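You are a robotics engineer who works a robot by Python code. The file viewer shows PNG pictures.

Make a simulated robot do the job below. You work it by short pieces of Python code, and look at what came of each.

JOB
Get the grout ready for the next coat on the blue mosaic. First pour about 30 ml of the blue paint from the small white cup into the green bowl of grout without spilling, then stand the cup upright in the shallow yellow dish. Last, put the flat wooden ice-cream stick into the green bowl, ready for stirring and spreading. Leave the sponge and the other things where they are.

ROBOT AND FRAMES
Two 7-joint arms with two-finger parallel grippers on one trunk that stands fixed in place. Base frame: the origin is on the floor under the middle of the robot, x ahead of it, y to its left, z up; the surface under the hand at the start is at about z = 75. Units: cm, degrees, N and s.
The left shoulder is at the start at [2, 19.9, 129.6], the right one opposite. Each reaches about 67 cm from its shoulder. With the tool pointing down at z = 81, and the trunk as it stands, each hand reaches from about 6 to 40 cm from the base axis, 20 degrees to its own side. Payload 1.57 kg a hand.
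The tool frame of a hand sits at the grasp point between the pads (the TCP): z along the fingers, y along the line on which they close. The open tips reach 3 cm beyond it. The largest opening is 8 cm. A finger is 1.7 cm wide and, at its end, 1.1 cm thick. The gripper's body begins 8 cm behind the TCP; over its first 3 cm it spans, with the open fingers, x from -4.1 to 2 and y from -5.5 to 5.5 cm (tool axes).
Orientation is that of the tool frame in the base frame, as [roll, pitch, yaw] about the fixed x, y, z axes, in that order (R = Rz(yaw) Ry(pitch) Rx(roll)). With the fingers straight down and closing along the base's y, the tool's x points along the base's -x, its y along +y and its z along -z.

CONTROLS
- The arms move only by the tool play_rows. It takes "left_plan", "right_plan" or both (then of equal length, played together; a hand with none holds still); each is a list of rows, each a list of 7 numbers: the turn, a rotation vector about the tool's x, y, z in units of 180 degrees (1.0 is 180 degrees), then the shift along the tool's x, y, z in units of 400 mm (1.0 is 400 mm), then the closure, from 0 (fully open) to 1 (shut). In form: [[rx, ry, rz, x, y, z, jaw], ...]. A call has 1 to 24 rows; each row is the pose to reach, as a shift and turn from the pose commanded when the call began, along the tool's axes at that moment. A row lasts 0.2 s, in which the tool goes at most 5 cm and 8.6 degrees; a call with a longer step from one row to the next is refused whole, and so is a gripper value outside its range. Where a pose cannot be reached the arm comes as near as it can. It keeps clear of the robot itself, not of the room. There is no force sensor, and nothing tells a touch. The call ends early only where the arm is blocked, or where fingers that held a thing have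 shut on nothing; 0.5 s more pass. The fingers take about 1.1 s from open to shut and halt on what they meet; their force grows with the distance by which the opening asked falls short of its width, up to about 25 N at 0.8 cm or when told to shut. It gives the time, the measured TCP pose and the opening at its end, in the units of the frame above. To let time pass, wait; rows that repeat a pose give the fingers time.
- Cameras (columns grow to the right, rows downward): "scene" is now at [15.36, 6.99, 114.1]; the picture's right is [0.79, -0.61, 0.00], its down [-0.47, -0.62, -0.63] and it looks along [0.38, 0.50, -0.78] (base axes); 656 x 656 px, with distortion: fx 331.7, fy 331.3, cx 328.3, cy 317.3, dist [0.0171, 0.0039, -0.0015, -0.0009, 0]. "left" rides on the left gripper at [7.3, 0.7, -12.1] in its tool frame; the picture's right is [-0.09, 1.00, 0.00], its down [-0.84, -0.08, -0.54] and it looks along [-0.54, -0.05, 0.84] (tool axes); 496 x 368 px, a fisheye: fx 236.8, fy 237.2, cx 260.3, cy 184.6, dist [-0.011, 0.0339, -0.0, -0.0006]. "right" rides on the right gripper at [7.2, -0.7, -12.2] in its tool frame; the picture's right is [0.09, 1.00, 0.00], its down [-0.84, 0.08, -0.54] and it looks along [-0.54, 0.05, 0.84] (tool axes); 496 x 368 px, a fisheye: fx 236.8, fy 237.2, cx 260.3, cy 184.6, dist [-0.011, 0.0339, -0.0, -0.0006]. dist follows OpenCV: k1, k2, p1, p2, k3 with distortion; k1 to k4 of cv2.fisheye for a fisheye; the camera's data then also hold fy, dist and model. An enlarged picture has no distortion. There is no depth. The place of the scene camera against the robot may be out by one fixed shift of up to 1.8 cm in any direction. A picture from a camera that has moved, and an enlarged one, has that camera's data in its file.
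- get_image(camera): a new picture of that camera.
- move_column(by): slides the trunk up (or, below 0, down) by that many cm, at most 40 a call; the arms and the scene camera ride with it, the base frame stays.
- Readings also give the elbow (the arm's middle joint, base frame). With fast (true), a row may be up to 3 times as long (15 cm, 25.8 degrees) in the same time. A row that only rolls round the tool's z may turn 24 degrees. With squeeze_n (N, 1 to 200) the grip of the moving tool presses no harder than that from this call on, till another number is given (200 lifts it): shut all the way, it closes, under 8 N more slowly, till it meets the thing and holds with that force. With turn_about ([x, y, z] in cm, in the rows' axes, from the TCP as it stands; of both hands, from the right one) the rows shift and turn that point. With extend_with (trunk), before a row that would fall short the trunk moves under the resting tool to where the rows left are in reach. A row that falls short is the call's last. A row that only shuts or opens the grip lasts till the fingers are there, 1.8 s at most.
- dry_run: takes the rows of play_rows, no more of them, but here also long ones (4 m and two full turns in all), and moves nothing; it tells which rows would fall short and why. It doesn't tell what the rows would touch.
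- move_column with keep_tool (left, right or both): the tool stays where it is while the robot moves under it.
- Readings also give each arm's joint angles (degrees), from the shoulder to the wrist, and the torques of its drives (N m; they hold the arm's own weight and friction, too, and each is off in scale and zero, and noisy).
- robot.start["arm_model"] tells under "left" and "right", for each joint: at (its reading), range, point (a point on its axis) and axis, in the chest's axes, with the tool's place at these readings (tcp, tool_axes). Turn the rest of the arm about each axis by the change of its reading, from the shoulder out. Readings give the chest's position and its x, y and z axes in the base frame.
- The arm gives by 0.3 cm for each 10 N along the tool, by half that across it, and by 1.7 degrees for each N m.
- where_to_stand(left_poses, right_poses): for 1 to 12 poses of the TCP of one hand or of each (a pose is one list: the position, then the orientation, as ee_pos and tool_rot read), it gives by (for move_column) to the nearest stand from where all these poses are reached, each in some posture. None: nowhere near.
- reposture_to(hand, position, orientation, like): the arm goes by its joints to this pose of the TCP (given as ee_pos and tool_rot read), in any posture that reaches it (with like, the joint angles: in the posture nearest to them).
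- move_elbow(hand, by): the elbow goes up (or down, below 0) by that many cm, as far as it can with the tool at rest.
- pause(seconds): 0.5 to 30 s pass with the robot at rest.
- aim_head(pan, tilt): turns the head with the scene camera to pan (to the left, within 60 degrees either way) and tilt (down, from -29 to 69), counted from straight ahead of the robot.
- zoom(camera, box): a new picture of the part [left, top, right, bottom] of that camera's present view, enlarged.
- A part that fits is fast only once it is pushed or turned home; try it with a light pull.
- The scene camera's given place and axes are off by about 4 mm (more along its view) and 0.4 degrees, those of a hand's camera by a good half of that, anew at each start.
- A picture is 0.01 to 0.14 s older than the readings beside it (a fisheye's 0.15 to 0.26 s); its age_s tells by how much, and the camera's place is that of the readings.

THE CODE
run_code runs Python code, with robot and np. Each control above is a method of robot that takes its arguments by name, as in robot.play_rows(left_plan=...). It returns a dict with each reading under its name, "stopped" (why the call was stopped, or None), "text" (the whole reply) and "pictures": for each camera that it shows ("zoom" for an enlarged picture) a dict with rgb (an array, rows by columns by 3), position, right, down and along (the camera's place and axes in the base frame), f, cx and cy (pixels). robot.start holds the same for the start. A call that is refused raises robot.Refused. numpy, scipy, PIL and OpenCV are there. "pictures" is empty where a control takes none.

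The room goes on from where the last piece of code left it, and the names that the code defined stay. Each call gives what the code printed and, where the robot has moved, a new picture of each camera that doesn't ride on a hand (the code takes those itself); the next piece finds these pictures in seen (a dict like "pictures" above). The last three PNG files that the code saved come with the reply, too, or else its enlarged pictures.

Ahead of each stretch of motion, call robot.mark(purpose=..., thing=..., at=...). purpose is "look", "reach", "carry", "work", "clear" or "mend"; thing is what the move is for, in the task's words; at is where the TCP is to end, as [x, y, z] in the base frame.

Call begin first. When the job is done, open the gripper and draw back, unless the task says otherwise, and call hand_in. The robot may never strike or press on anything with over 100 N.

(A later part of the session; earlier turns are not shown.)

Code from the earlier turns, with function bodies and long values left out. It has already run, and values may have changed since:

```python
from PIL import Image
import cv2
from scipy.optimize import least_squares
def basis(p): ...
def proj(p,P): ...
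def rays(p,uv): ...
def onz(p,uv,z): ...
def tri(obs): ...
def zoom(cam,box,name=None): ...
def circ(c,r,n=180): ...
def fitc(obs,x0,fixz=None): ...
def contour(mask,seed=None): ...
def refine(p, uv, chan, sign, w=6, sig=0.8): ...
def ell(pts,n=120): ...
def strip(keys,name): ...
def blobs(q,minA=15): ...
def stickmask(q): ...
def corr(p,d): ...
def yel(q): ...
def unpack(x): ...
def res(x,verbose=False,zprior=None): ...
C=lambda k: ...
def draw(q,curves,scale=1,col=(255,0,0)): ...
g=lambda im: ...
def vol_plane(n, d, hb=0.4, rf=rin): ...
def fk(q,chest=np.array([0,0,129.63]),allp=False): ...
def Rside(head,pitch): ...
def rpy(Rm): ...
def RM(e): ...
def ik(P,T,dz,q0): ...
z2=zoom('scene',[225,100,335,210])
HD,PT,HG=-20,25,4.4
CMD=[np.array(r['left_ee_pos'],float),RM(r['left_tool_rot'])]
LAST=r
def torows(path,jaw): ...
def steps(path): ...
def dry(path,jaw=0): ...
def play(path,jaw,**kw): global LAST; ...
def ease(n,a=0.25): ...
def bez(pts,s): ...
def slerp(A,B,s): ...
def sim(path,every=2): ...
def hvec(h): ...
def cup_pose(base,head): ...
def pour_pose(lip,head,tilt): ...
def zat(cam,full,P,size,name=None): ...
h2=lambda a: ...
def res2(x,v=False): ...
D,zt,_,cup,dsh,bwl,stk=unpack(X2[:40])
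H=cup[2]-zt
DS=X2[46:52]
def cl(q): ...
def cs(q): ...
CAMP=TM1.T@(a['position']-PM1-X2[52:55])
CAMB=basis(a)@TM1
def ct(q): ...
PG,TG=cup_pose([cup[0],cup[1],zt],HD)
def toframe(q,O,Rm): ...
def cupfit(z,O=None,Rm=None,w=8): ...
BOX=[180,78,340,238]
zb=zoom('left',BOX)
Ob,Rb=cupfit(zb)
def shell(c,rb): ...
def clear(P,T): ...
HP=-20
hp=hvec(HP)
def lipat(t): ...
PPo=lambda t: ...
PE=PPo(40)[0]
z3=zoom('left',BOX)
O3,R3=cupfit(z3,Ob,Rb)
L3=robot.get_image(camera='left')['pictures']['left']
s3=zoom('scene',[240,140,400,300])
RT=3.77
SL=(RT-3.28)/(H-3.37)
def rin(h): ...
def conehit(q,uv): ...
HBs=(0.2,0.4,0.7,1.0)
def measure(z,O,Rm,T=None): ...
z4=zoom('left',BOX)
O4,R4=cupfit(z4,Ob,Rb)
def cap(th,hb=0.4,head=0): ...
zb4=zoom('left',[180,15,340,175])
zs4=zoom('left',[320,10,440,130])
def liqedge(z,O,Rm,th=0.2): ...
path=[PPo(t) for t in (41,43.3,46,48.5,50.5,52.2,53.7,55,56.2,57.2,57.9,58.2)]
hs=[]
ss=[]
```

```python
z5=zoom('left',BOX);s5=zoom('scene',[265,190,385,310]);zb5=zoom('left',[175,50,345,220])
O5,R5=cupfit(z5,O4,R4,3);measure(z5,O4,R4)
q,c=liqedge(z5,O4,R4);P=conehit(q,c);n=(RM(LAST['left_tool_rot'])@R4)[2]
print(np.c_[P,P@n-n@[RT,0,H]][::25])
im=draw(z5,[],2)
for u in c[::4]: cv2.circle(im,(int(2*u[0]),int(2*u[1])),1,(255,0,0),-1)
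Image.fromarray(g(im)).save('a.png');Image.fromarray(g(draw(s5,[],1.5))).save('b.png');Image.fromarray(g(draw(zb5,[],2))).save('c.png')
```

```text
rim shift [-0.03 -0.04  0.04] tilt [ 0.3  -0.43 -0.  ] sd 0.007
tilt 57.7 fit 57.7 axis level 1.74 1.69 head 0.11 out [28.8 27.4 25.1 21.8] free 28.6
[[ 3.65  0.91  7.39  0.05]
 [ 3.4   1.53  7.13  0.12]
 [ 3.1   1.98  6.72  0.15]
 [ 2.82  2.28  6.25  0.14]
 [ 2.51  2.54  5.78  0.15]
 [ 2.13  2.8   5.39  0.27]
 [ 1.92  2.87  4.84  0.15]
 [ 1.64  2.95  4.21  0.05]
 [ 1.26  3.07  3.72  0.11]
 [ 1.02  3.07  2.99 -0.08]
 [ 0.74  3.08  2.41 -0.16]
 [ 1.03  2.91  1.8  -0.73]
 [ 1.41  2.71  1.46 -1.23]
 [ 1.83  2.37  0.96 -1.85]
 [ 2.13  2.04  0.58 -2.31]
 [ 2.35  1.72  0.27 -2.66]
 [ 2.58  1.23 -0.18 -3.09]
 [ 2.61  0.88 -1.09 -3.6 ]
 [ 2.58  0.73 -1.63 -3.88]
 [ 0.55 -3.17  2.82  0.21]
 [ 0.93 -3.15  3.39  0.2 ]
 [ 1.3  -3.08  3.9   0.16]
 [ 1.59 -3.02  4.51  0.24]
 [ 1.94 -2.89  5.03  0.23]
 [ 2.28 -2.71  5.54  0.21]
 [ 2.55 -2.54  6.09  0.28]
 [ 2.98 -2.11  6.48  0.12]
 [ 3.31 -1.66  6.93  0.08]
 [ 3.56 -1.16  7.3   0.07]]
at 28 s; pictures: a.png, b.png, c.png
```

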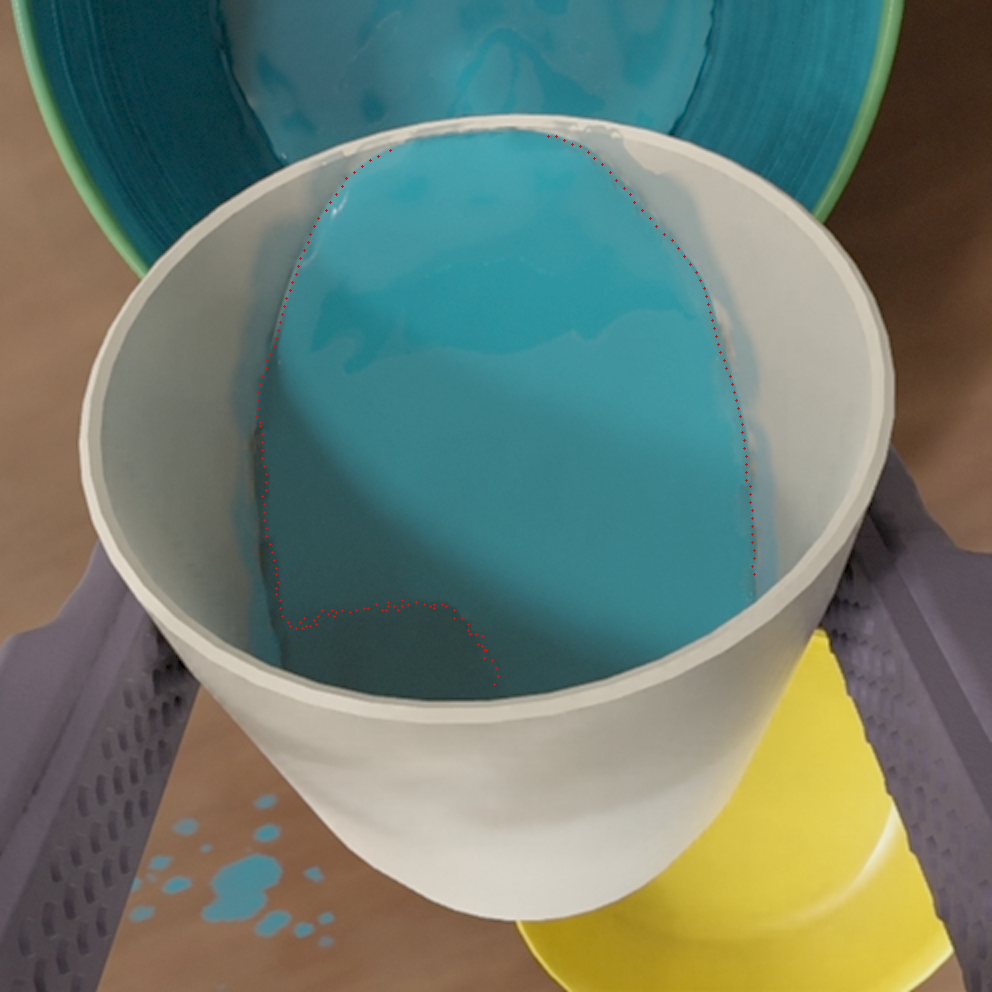

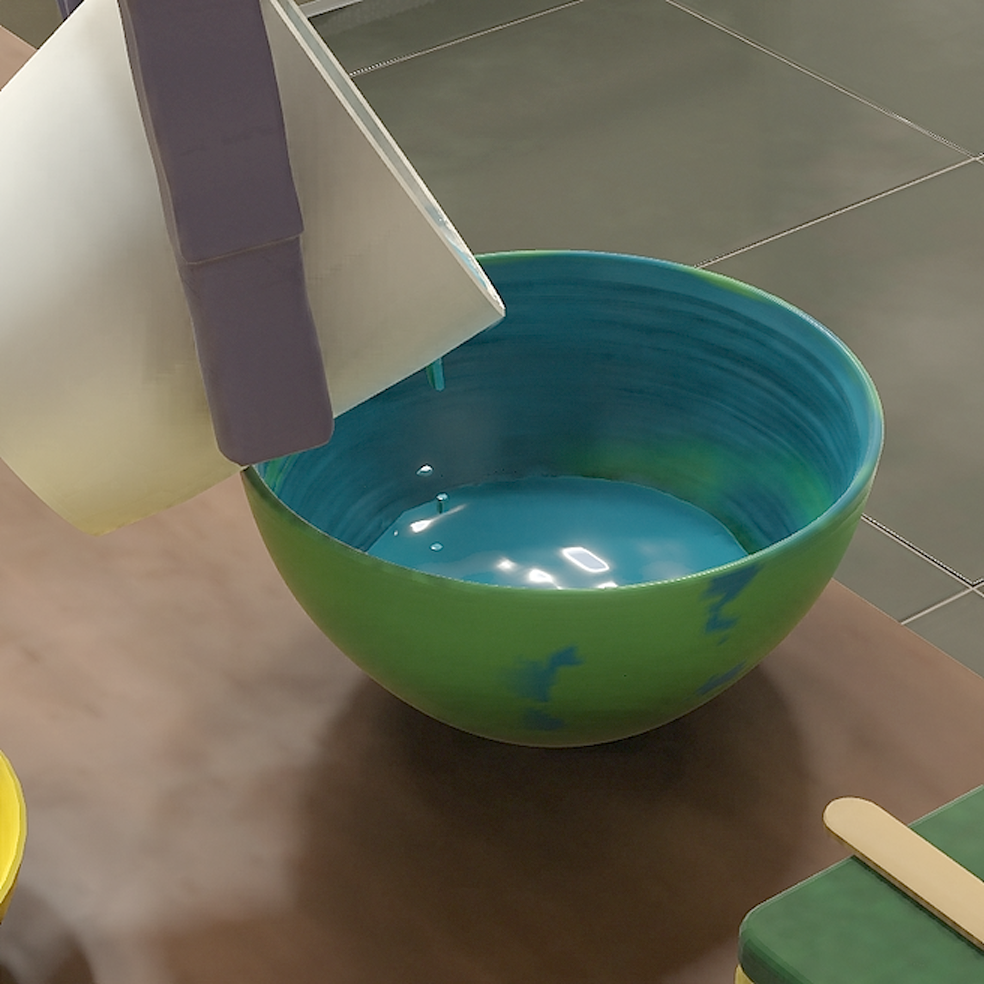

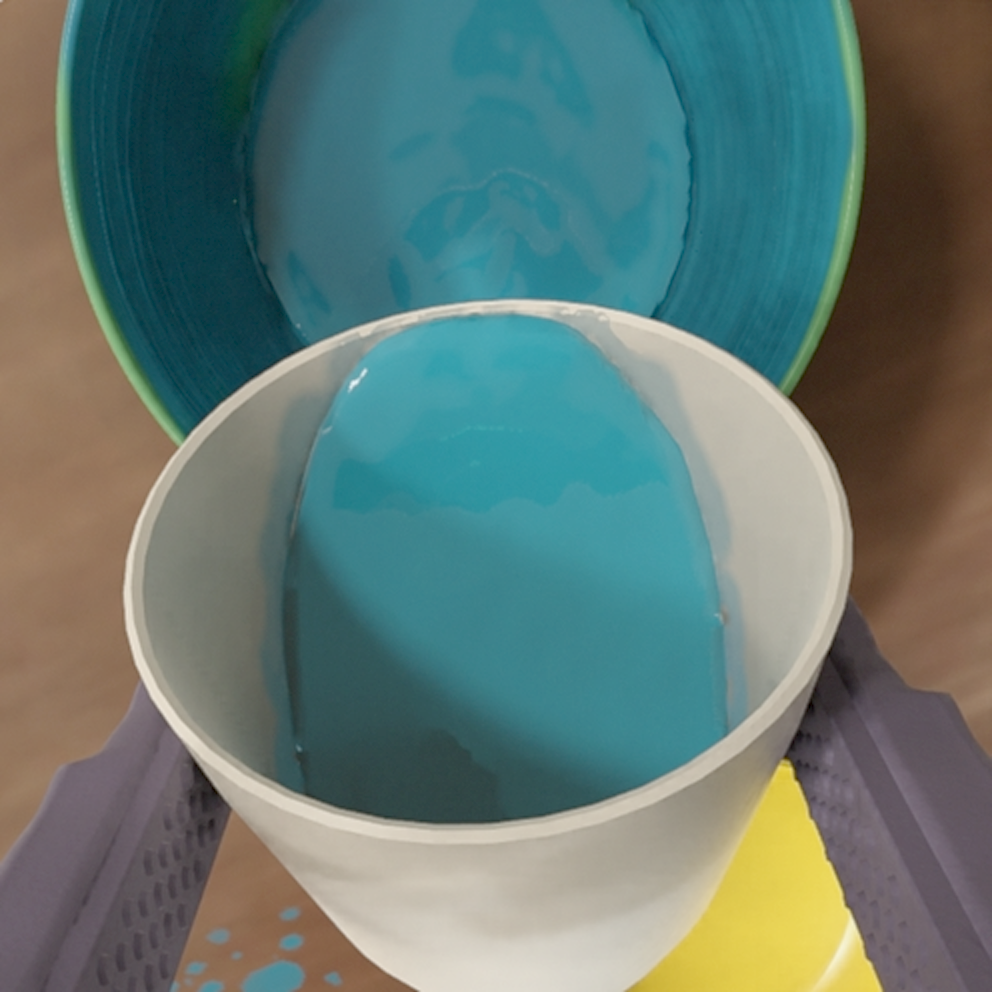

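```python
z6=zoom('left',BOX);s6=zoom('scene',[265,190,385,310])
def measure2(z,O,Rm,T=None,hmin=3.2,th=0.2):
    T=RM(LAST['left_tool_rot']) if T is None else T
    q,c=liqedge(z,O,Rm,th);P=conehit(q,c);n=(T@Rm)[2];P=P[P[:,2]>hmin];d=np.median(P@n)
    print('head %.2f'%(d-n@[RT,0,H]),'axis level %.2f'%(d/n[2]),'out',np.array([vol_plane([0,0,1],3.35,hb,rin)-vol_plane(n,d,hb,rin) for hb in HBs]).round(1))
for z in hs+[z5,z6]: measure2(z,O4,R4)
a=cs(s5);b=cl(zb5)
ps=(np.array([(372,550),(410,512),(470,487),(545,477),(620,483),(690,507),(745,548)])+.5)/1.5-.5
pl=h2([(300,8),(262,80),(246,170),(262,262),(298,330),(640,12),(680,90),(691,180),(682,260),(655,312)])
rs=(np.array([(550,250),(884,420),(600,590),(760,287),(400,568),(790,540)])+.5)/1.5-.5
rl=h2([(68,5),(57,130),(85,290),(178,443),(852,5),(865,130),(845,280),(795,392)])
print('rim',fitc([(a,rs),(b,rl)],bwl));pool=fitc([(a,ps),(b,pl)],[*bwl[:2],77,3.7]);print('pool',pool)
so=(np.array([(262,528),(300,596),(350,655),(420,708),(490,737),(560,747),(640,733),(720,696),(790,635),(840,565)])+.5)/1.5-.5
cb=fitc([(a,rs)],bwl,bwl[2])[0]
print([(h,round(float(np.hypot(*(onz(a,so,zt+h)[:,:2]-cb[:2]).T).min()),2)) for h in (0,.3,.6,1,1.5,2,3,4)])
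Image.fromarray(g(np.hstack([cv2.resize(z6['rgb'],(656,656)),s6['rgb']]))).save('a.png')
```

```text
head 0.34 axis level 2.17 out [17.3 16.2 14.  11.5]
head 0.42 axis level 2.32 out [13.4 12.4 10.4  8.1]
head 0.42 axis level 2.31 out [13.5 12.5 10.5  8.1]
head 0.16 axis level 1.83 out [26.1 24.8 22.3 19.5]
head 0.13 axis level 1.78 out [27.3 26.  23.4 20.5]
rim (array([42.66, 40.75, 80.54,  5.77]), np.float64(0.04885172007549092))
pool (array([42.73, 40.73, 76.58,  3.86]), np.float64(0.053390114583845974))
[(0, 2.77), (0.3, 3.13), (0.6, 3.46), (1, 3.86), (1.5, 4.3), (2, 4.62), (3, 5.16), (4, 5.54)]
at 32 s; pictures: a.png
```

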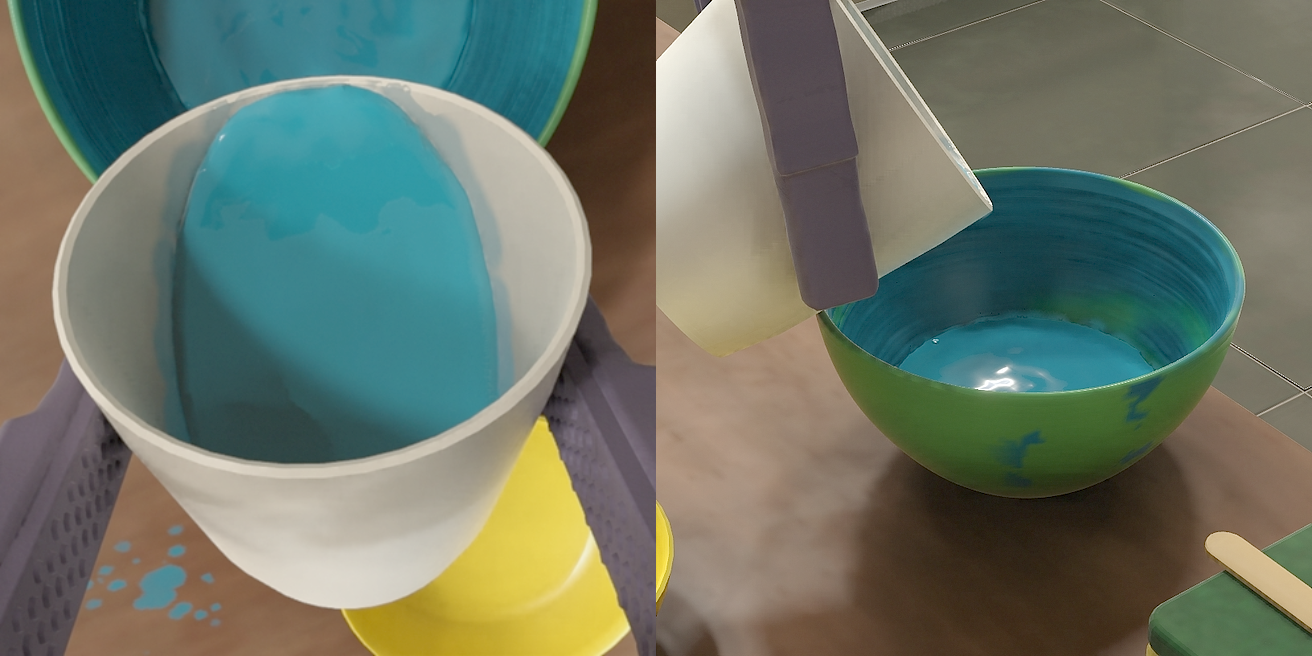

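```python
PD,TD=cup_pose([dsh[0],dsh[1]+0.05,zt+3.9],HP)
tl=[59.3,57.3,54.5,51.3,48,44.5,40.5,36,31,25.5,20,15,10.5,6.5,3.5,1.5,0.4,0,0,0]
back=[PPo(t) for t in tl[:7]]
P40=back[-1][0]
back+=[(bez([P40,[31,44.2,87.6],PD+[0.3,0,3.2],PD],s),Rside(HP,PT+t)) for s,t in zip(ease(13,0.4),tl[7:])]
print(np.array([clear(*x) for x in back]).T)
txt=robot.dry_run(left_plan=torows([PPo(60.3)]+back,1))['text'];print(txt)
assert 'every row' in txt and min(clear(*x)[:2].min() for x in back)>0.7
robot.mark(purpose='work',thing='pour 30 ml of blue paint into the green bowl',at=PPo(60.3)[0].round(1).tolist())
r=play([PPo(59.3),PPo(60.3)],1)
r=robot.pause(seconds=1.2);print(r['t'])
robot.mark(purpose='carry',thing='small white cup to the shallow yellow dish',at=(PD-[0,0,3.6]).round(1).tolist())
r=play(back,1)
z7=zoom('left',BOX);O7,R7=cupfit(z7,O4,R4,4)
for th in (0.12,0.2): measure2(z7,O7,R7,hmin=0,th=th)
L7=robot.get_image(camera='left')['pictures']['left']
s7=zoom('scene',[170,180,390,400])
Image.fromarray(draw(L7,[],2)).save('a.png');Image.fromarray(draw(s7,[],1.5)).save('b.png')
```

```text
[[ 0.88  0.87  0.9   0.9   0.93  0.98  1.12  1.01  1.15  1.53  2.22  3.22  4.37  5.41  6.29  6.84  7.11  7.21  7.23  7.23]
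 [ 3.93  3.94  3.98  4.04  4.16  4.32  4.42  4.52  4.48  4.35  4.16  3.94  3.71  3.51  3.28  3.06  2.83  2.62  2.47  2.41]
 [ 8.5   8.54  8.62  8.7   8.83  8.99  9.26  9.37  9.63 10.06 10.63 11.16 11.59 11.97 12.28 12.44 12.5  12.5  12.48 12.47]
 [ 5.46  5.4   5.36  5.33  5.37  5.46  5.58  5.61  5.72  5.9   6.12  6.3   6.35  6.23  5.88  5.38  4.84  4.35  4.02  3.9 ]]
every row is in reach
t 36.2 stopped None pos [36.75, 42.77, 86.63] cmd [36.66 42.79 86.61] roterr [-0.19  0.07 -0.22] w 7.23 q [45.8, 57.4, -45.0, 59.9, -109.7, 79.6, -25.8] elbow [13.92, 39.12, 110.81] chest [0.08, -0.0, 119.68]
37.6
t 42.5 stopped None pos [25.39, 42.47, 83.91] cmd [25.18 42.57 83.94] roterr [-0.04  0.01 -0.09] w 7.22 q [-26.4, 79.1, -43.3, 73.4, 50.4, 52.1, -161.1] elbow [1.15, 43.03, 113.35] chest [0.08, -0.0, 119.68]
rim shift [-0.02 -0.04  0.04] tilt [ 0.18 -0.4  -0.  ] sd 0.005
head -4.83 axis level 2.69 out [22.  21.9 21.8 21.9]
head -4.89 axis level 2.63 out [23.9 23.8 23.7 23.9]
at 43 s; pictures: scene, a.png, b.png
```

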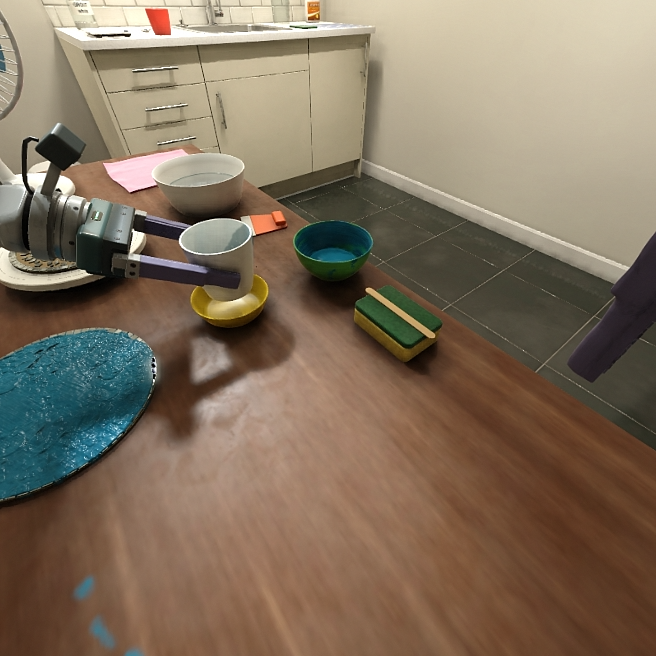

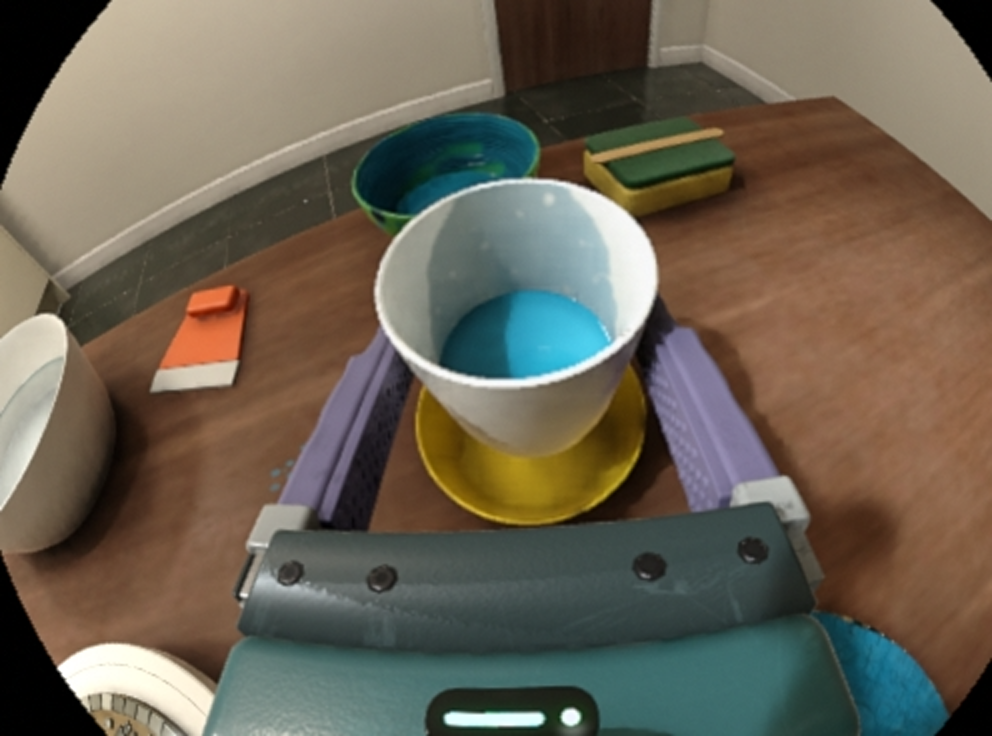

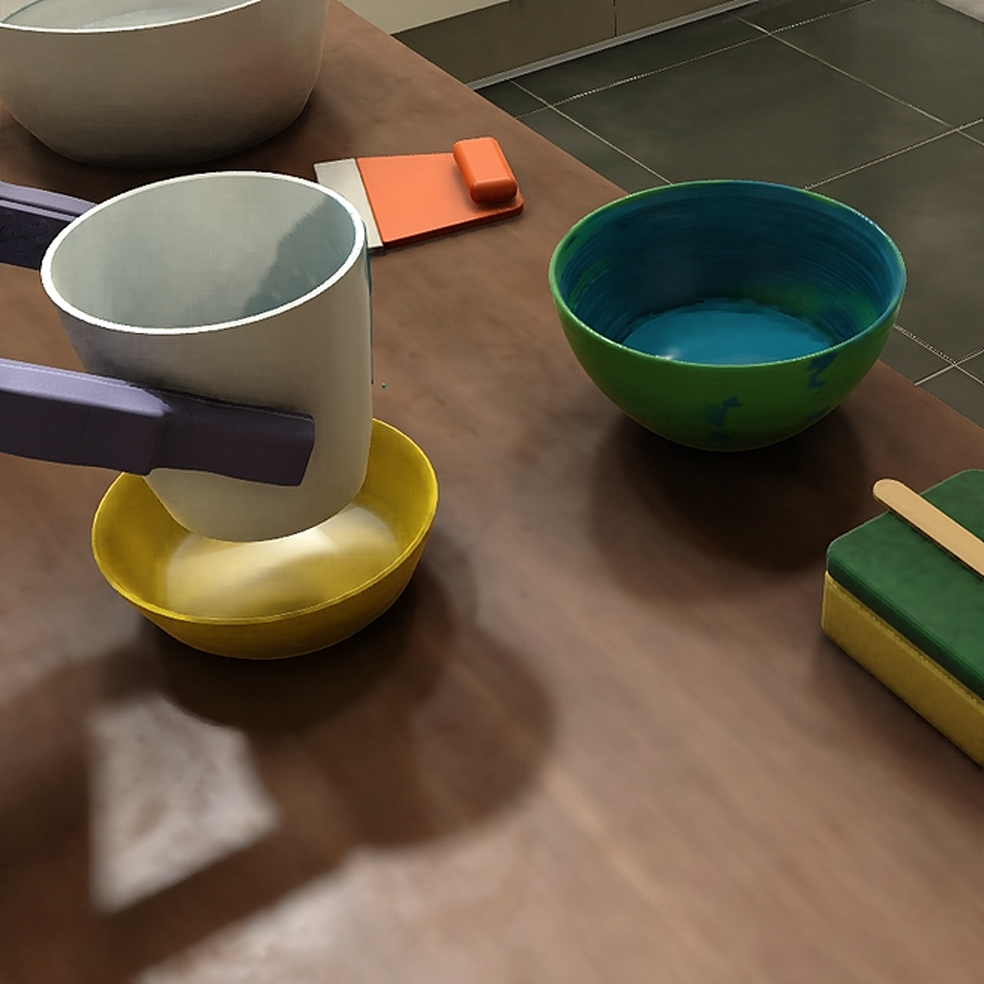

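```python
z8=zoom('left',BOX);z8b=zoom('left',[212,115,312,215]);s8=zoom('scene',[280,200,390,310]);zb8=zoom('left',[170,35,280,145])
for th in (0.12,0.2,0.25): measure2(z8b,O7,R7,hmin=0,th=th)
q,c=liqedge(z8b,O7,R7);P=conehit(q,c);print(P[::30].T)
f=least_squares(lambda x:np.hypot(*onz(q,c,x[0])[:,:2].T)-x[1],[3.3,3.3],loss='soft_l1',f_scale=.03);print('level',f.x,np.std(f.fun))
Image.fromarray(draw(q,[circ([0,0,h],rin(h),90) for h in (3.35,2.43)],2)).save('a.png');Image.fromarray(g(draw(s8,[],1.5))).save('b.png');Image.fromarray(g(draw(zb8,[],2))).save('c.png')
```

```text
head -4.85 axis level 2.67 out [22.6 22.5 22.4 22.5]
head -4.89 axis level 2.63 out [23.8 23.7 23.6 23.7]
head -4.90 axis level 2.62 out [24.2 24.1 24.  24.2]
[[ 3.19  3.15  3.02  2.81  2.48  1.99  1.43  0.85  0.3   0.97  1.58  2.14  2.54  2.83  3.03  3.15]
 [ 0.    0.51  1.01  1.51  2.01  2.49  2.85  3.08  3.18 -3.04 -2.77 -2.36 -1.92 -1.47 -0.99 -0.5 ]
 [ 2.63  2.62  2.6   2.61  2.61  2.61  2.6   2.62  2.61  2.62  2.63  2.61  2.57  2.61  2.61  2.61]]
level [2.61 3.19] 0.008253298540320253
at 43 s; pictures: a.png, b.png, c.png
```

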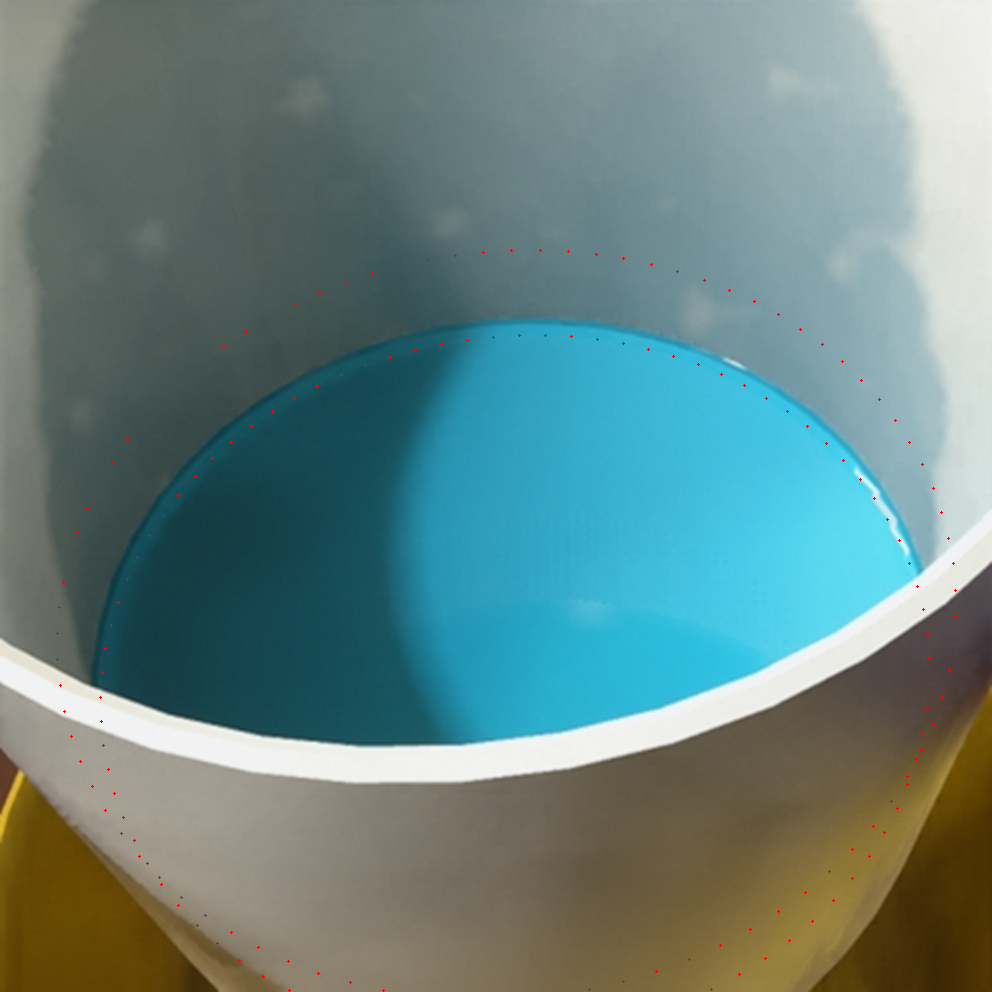

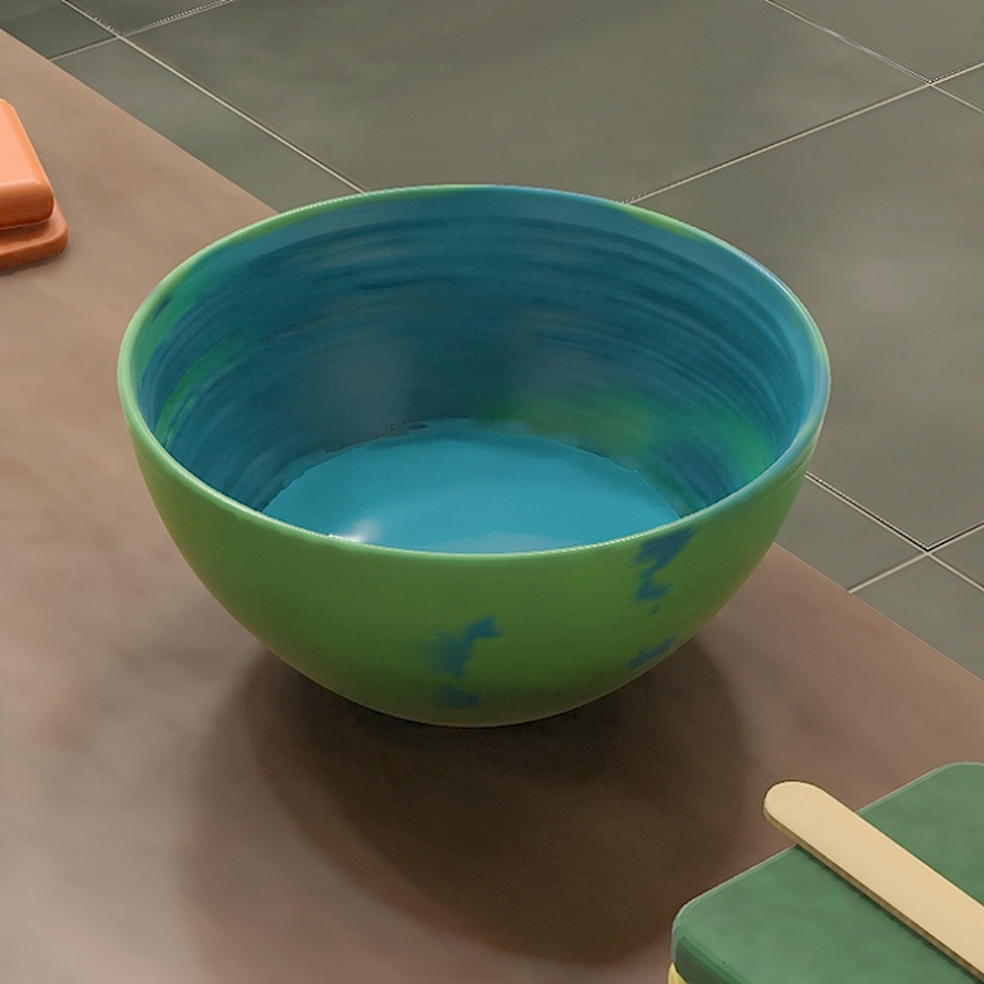

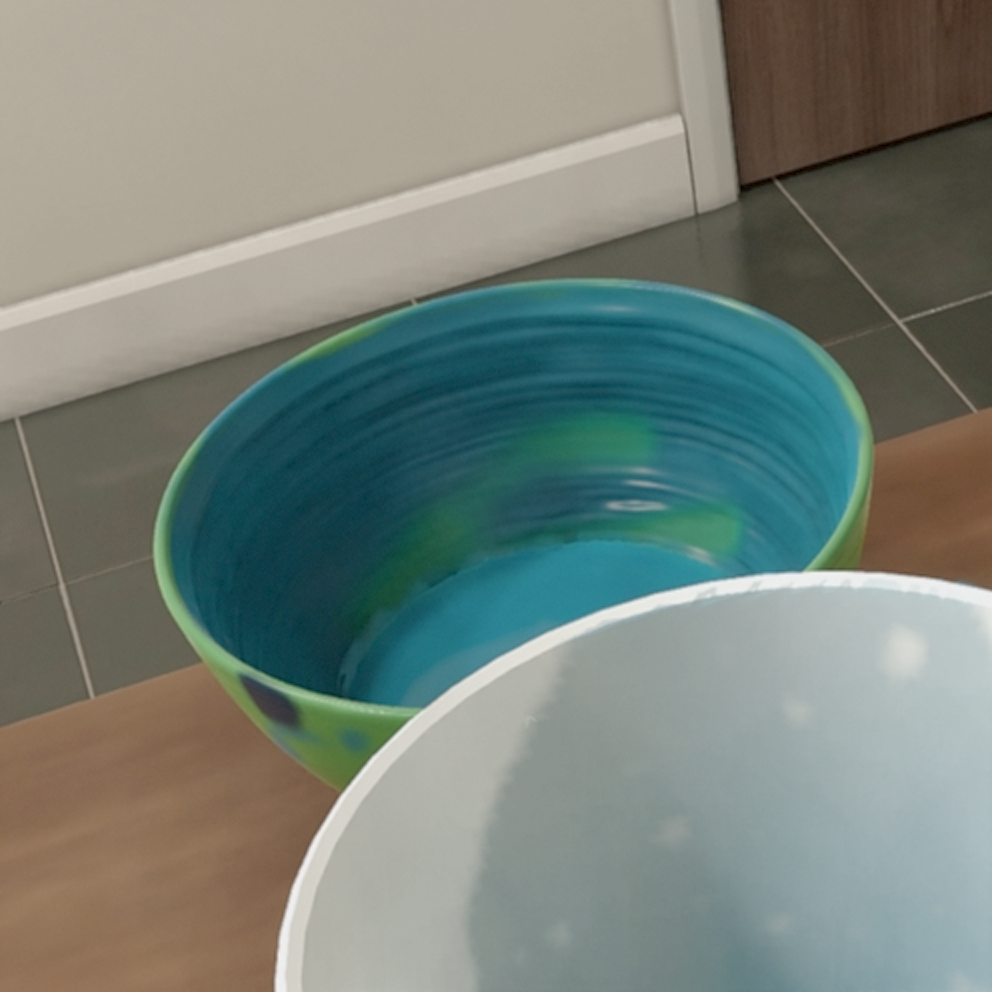

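```python
def lipat(t): return np.array([bwl[0],bwl[1]+0.1,bwl[2]+np.interp(t,[0,20,30,40,50,58,66],[8.7,7.2,6.3,5.3,4.2,3.25,2.45])])+hp*np.interp(t,[0,30,48,70],[-5,-2.3,-1.0,-1.0])
P40=PPo(40.5)[0]
seg=lambda s:bez([P40,[31,44.2,87.6],PD+[0.3,0,3.2],PD],s)
fw=[(seg(1-s),Rside(HP,PT+t)) for s,t in zip(ease(12,0.4),[0,0,0.5,2,4.5,8,12.5,18,24,30,35.5,40.5])]+[PPo(t) for t in (45,49,52.5,55.5,58,59.9,61.2,62,62.3)]
tl=[61.3,59.3,56.5,53.3,50,47,44,40.5,36,31,25.5,20,15,10.5,6.5,3.5,1.5,0.4,0,0,0]
back=[PPo(t) for t in tl[:8]]+[(seg(s),Rside(HP,PT+t)) for s,t in zip(ease(13,0.4),tl[8:])]
print(np.array([clear(*x)[:2] for x in fw]).T,np.array([clear(*x)[:2] for x in back]).T,steps(fw))
txt=robot.dry_run(left_plan=torows(fw[::2]+back[::2],1))['text'];print(txt)
assert 'every row' in txt and min(clear(*x)[:2].min() for x in fw+back)>0.7
robot.mark(purpose='work',thing='pour the last 6 ml of blue paint into the green bowl',at=fw[-1][0].round(1).tolist())
r=play(fw,1)
r=robot.pause(seconds=1.0);print(r['t'])
zt9=zoom('left',BOX)
robot.mark(purpose='carry',thing='small white cup to the shallow yellow dish',at=(PD-[0,0,3.6]).round(1).tolist())
r=play(back,1)
measure2(zt9,O7,R7,T=fw[-1][1])
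z9=zoom('left',BOX);O9,R9=cupfit(z9,O4,R4,4);measure2(z9,O9,R9,hmin=0)
Image.fromarray(np.hstack([zt9['rgb'],z9['rgb']])).save('a.png')
```

```text
[[7.23 7.2  7.06 6.69 5.92 4.85 3.63 2.45 1.62 1.15 1.   1.11 1.04 0.99 1.   0.99 0.96 0.97 0.98 0.97 0.97]
 [2.48 2.66 2.89 3.14 3.4  3.67 3.94 4.23 4.51 4.74 4.84 4.75 4.79 4.8  4.7  4.62 4.55 4.55 4.54 4.54 4.54]] [[0.98 0.96 0.98 1.01 1.   0.99 1.06 1.11 1.   1.12 1.49 2.17 3.17 4.34 5.39 6.28 6.84 7.11 7.21 7.23 7.23]
 [4.54 4.55 4.59 4.67 4.78 4.81 4.78 4.75 4.84 4.76 4.56 4.3  4.02 3.76 3.53 3.28 3.06 2.83 2.62 2.47 2.41]] (np.float64(1.8511516492374782), np.float64(6.000000000000002))
every row is in reach
t 49.8 stopped None pos [37.33, 42.77, 86.91] cmd [37.34 42.64 86.89] roterr [-0.06  0.13 -0.  ] w 7.21 q [47.4, 52.5, -40.1, 55.2, -116.3, 84.5, -27.6] elbow [15.3, 37.87, 110.52] chest [0.09, -0.0, 119.64]
50.9
t 55.9 stopped None pos [25.16, 42.6, 83.87] cmd [25.18 42.57 83.94] roterr [ 0.07  0.19 -0.2 ] w 7.2 q [-36.2, 38.9, 29.2, 73.8, -48.7, 51.2, -103.5] elbow [-6.75, 36.03, 103.94] chest [-0.01, -0.09, 119.73]
head 0.30 axis level 1.07 out [35.2 33.3 29.9 26.2]
rim shift [ 0.02 -0.03  0.05] tilt [ 0.02 -0.61 -0.  ] sd 0.005
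head -5.03 axis level 2.49 out [28.3 28.2 28.1 28.3]
at 56 s; pictures: scene, a.png
```

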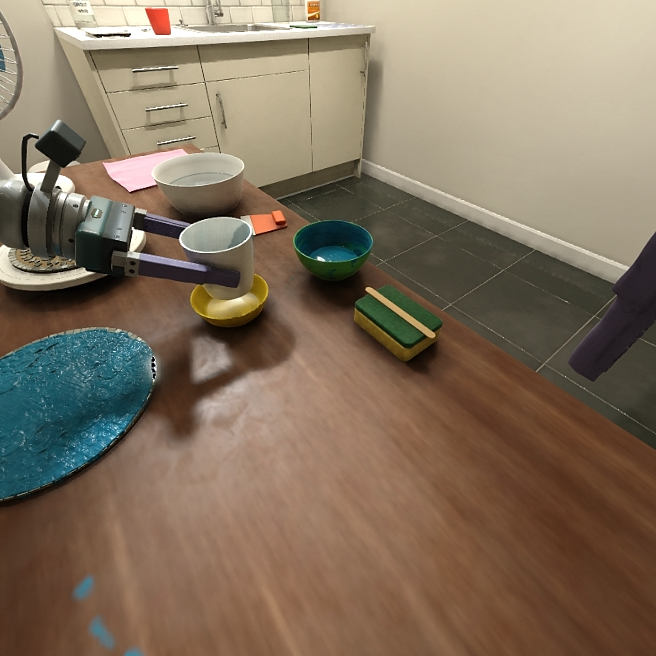

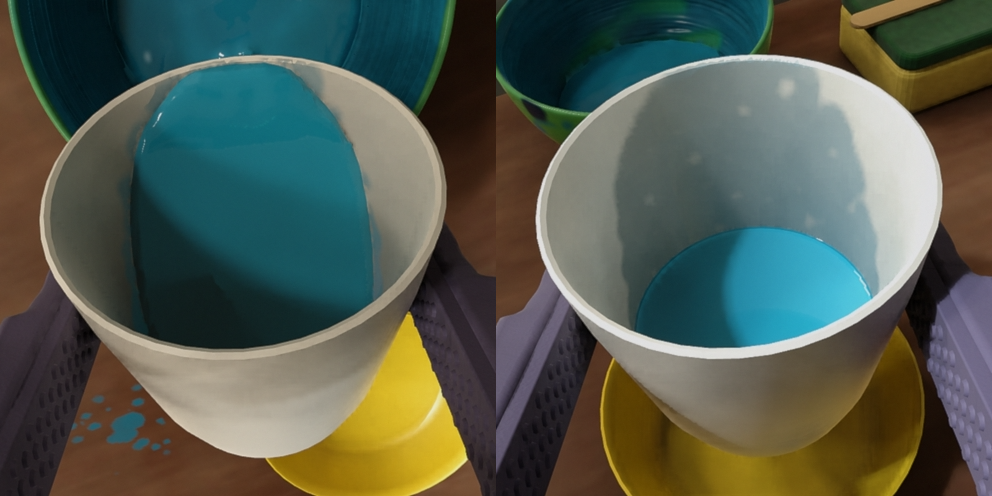

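```python
z10=zoom('left',[212,115,312,215]);zd=zoom('left',[190,140,340,290]);s10=zoom('scene',[170,195,370,395])
q,c=liqedge(z10,O9,R9);f=least_squares(lambda x:np.hypot(*onz(q,c,x[0])[:,:2].T)-x[1],[3.3,3.3],loss='soft_l1',f_scale=.03);print('level',f.x,'ml',(3.36-f.x[0])*np.pi*((3.28+f.x[1])/2)**2)
def cw(z,P=None,T=None):
    P=CMD[0] if P is None else P;T=CMD[1] if T is None else T
    o=dict(z);o['position']=P+T@CAMP;o['right'],o['down'],o['along']=CAMB@T.T;return o
q=cw(zd);im=zd['rgb'].astype(float);ch=(im[...,1]-im[...,2])/(im.sum(2)+1)*255
c3=circ(dsh[:3],dsh[3],120);e,g_=refine(q,proj(q,c3),ch,-1,w=12);keep=((c3-dsh[:3])@hp<1.0)
print('dish',dsh,fitc([(q,e[keep])],dsh,dsh[2]))
f=least_squares(lambda x:np.hypot(*(onz(q,e[keep],x[2])[:,:2]-x[:2]).T)-dsh[3],dsh[:3],loss='soft_l1',f_scale=.03);print(f.x)
print('cup base now',CMD[0]+CMD[1]@O9)
a=corr(z2,DS)
Image.fromarray(np.hstack([cv2.resize(draw(q,[c3[::2]]),(984,984)),draw(a,[circ([*dsh[:2],zt+.3],3.3,40)],1.5)])).save('a.png');Image.fromarray(draw(s10,[],1.5)).save('b.png')
```

```text
level [2.49 3.16] ml 28.23890474572004
dish [26.45 42.06 77.73  4.96] (array([26.36, 42.25, 77.73,  5.02]), np.float64(0.02955665768887937))
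[26.24 42.28 77.97]
cup base now [26.54 42.05 78.96]
at 56 s; pictures: a.png, b.png
```

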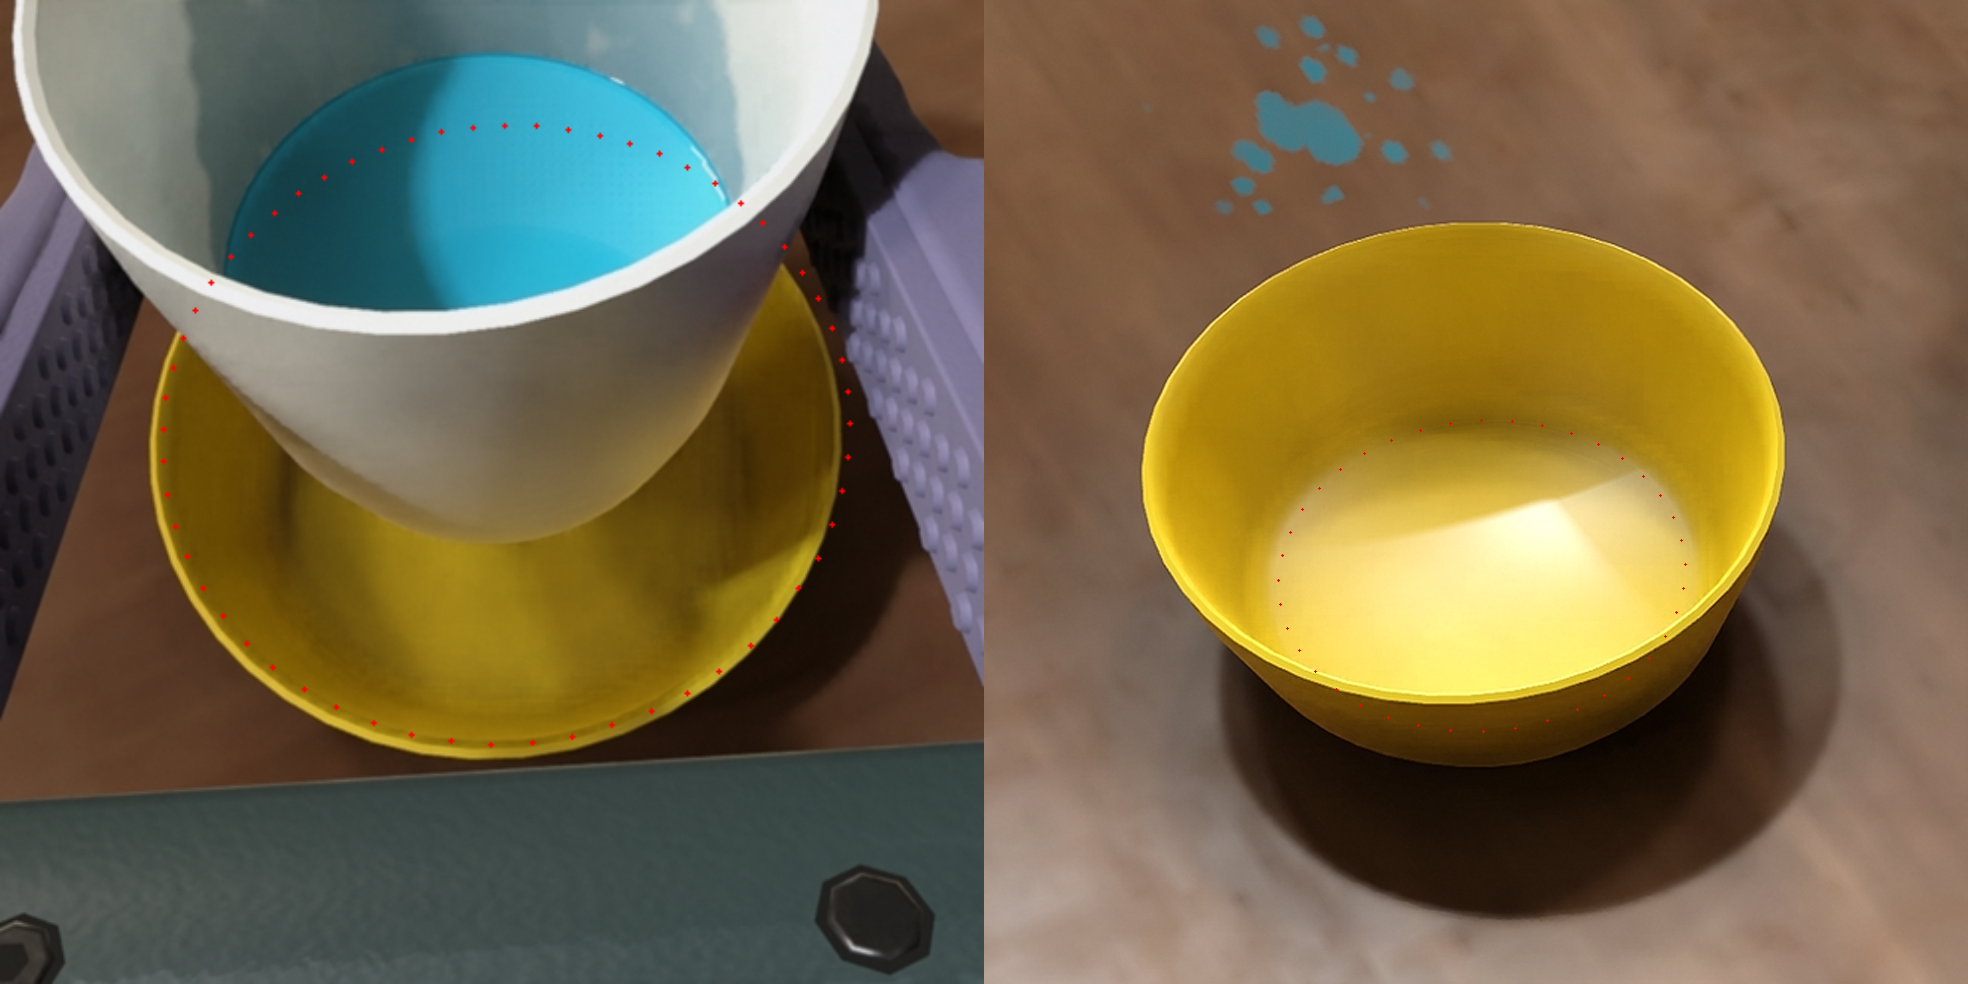

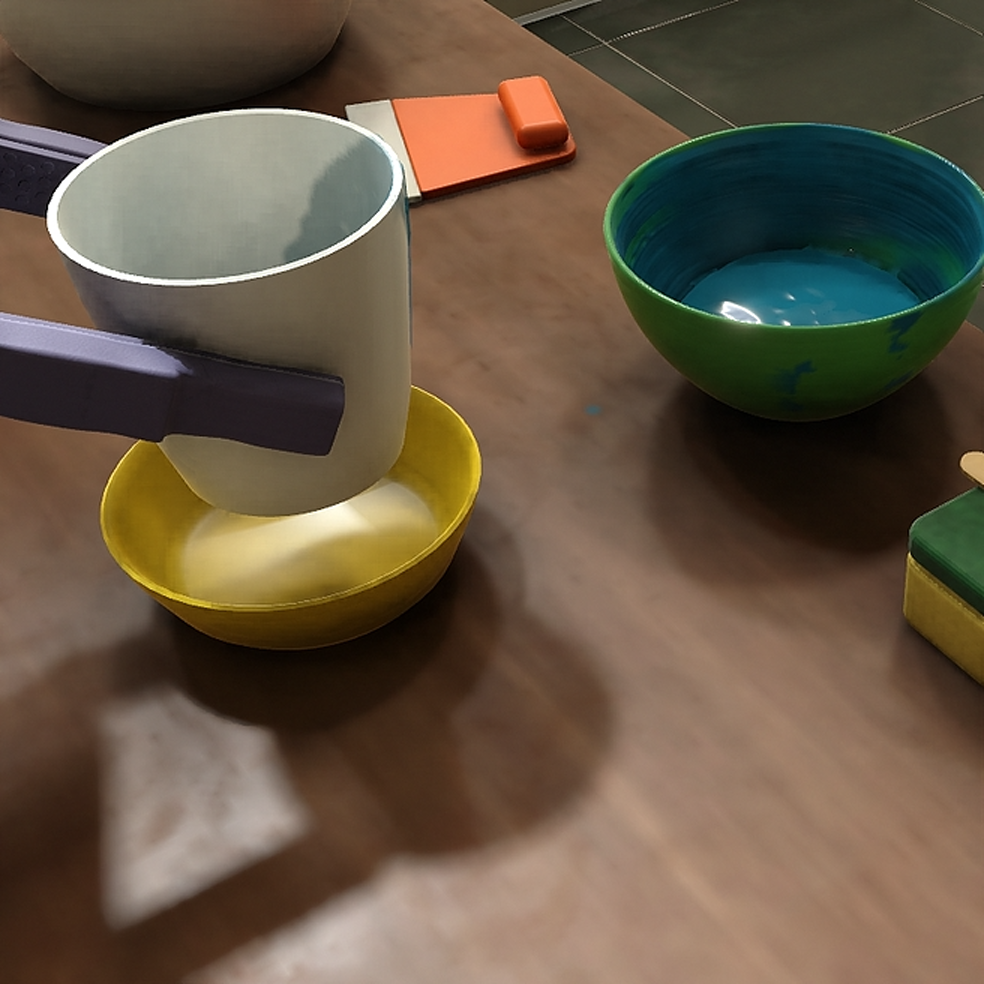

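```python
PS=CMD[0]+[-0.2,0.19,-3.62]
path=[(bez([CMD[0],PS+[0,0,2],PS+[0,0,.8],PS],s),TD) for s in ease(7,0.4)]
r=play(path,1)
print(r['left_joint torques'])
z11=zoom('left',BOX);O11,R11=cupfit(z11,O9,R9,4)
zd=zoom('left',[180,130,350,300]);q=cw(zd);im=zd['rgb'].astype(float);ch=(im[...,1]-im[...,2])/(im.sum(2)+1)*255
c3=circ([26.33,42.24,dsh[2]],dsh[3],120);e,g_=refine(q,proj(q,c3),ch,-1,w=10);keep=((c3-dsh[:3])@hp<-2.5)
print('dish',fitc([(q,e[keep])],dsh,dsh[2]))
s11=zoom('scene',[165,220,285,340])
Image.fromarray(np.hstack([cv2.resize(draw(q,[c3[::2]]),(984,984)),draw(s11,[],1.5)])).save('a.png')
```

```text
t 58.0 stopped None pos [25.18, 42.67, 80.37] cmd [24.98 42.76 80.32] roterr [ 0.06  0.3  -0.39] w 7.2 q [-26.9, 37.0, 25.2, 59.6, -49.1, 56.4, -111.8] elbow [-4.25, 35.09, 102.17] chest [-0.02, -0.09, 119.73]
[0.99, 5.85, 2.38, 3.06, 0.61, 0.29, -0.04]
rim shift [ 0.03 -0.03  0.05] tilt [ 0.01 -0.62 -0.  ] sd 0.005
dish (array([26.11, 42.29, 77.73,  4.85]), np.float64(0.05000774436446409))
at 59 s; pictures: scene, a.png
```

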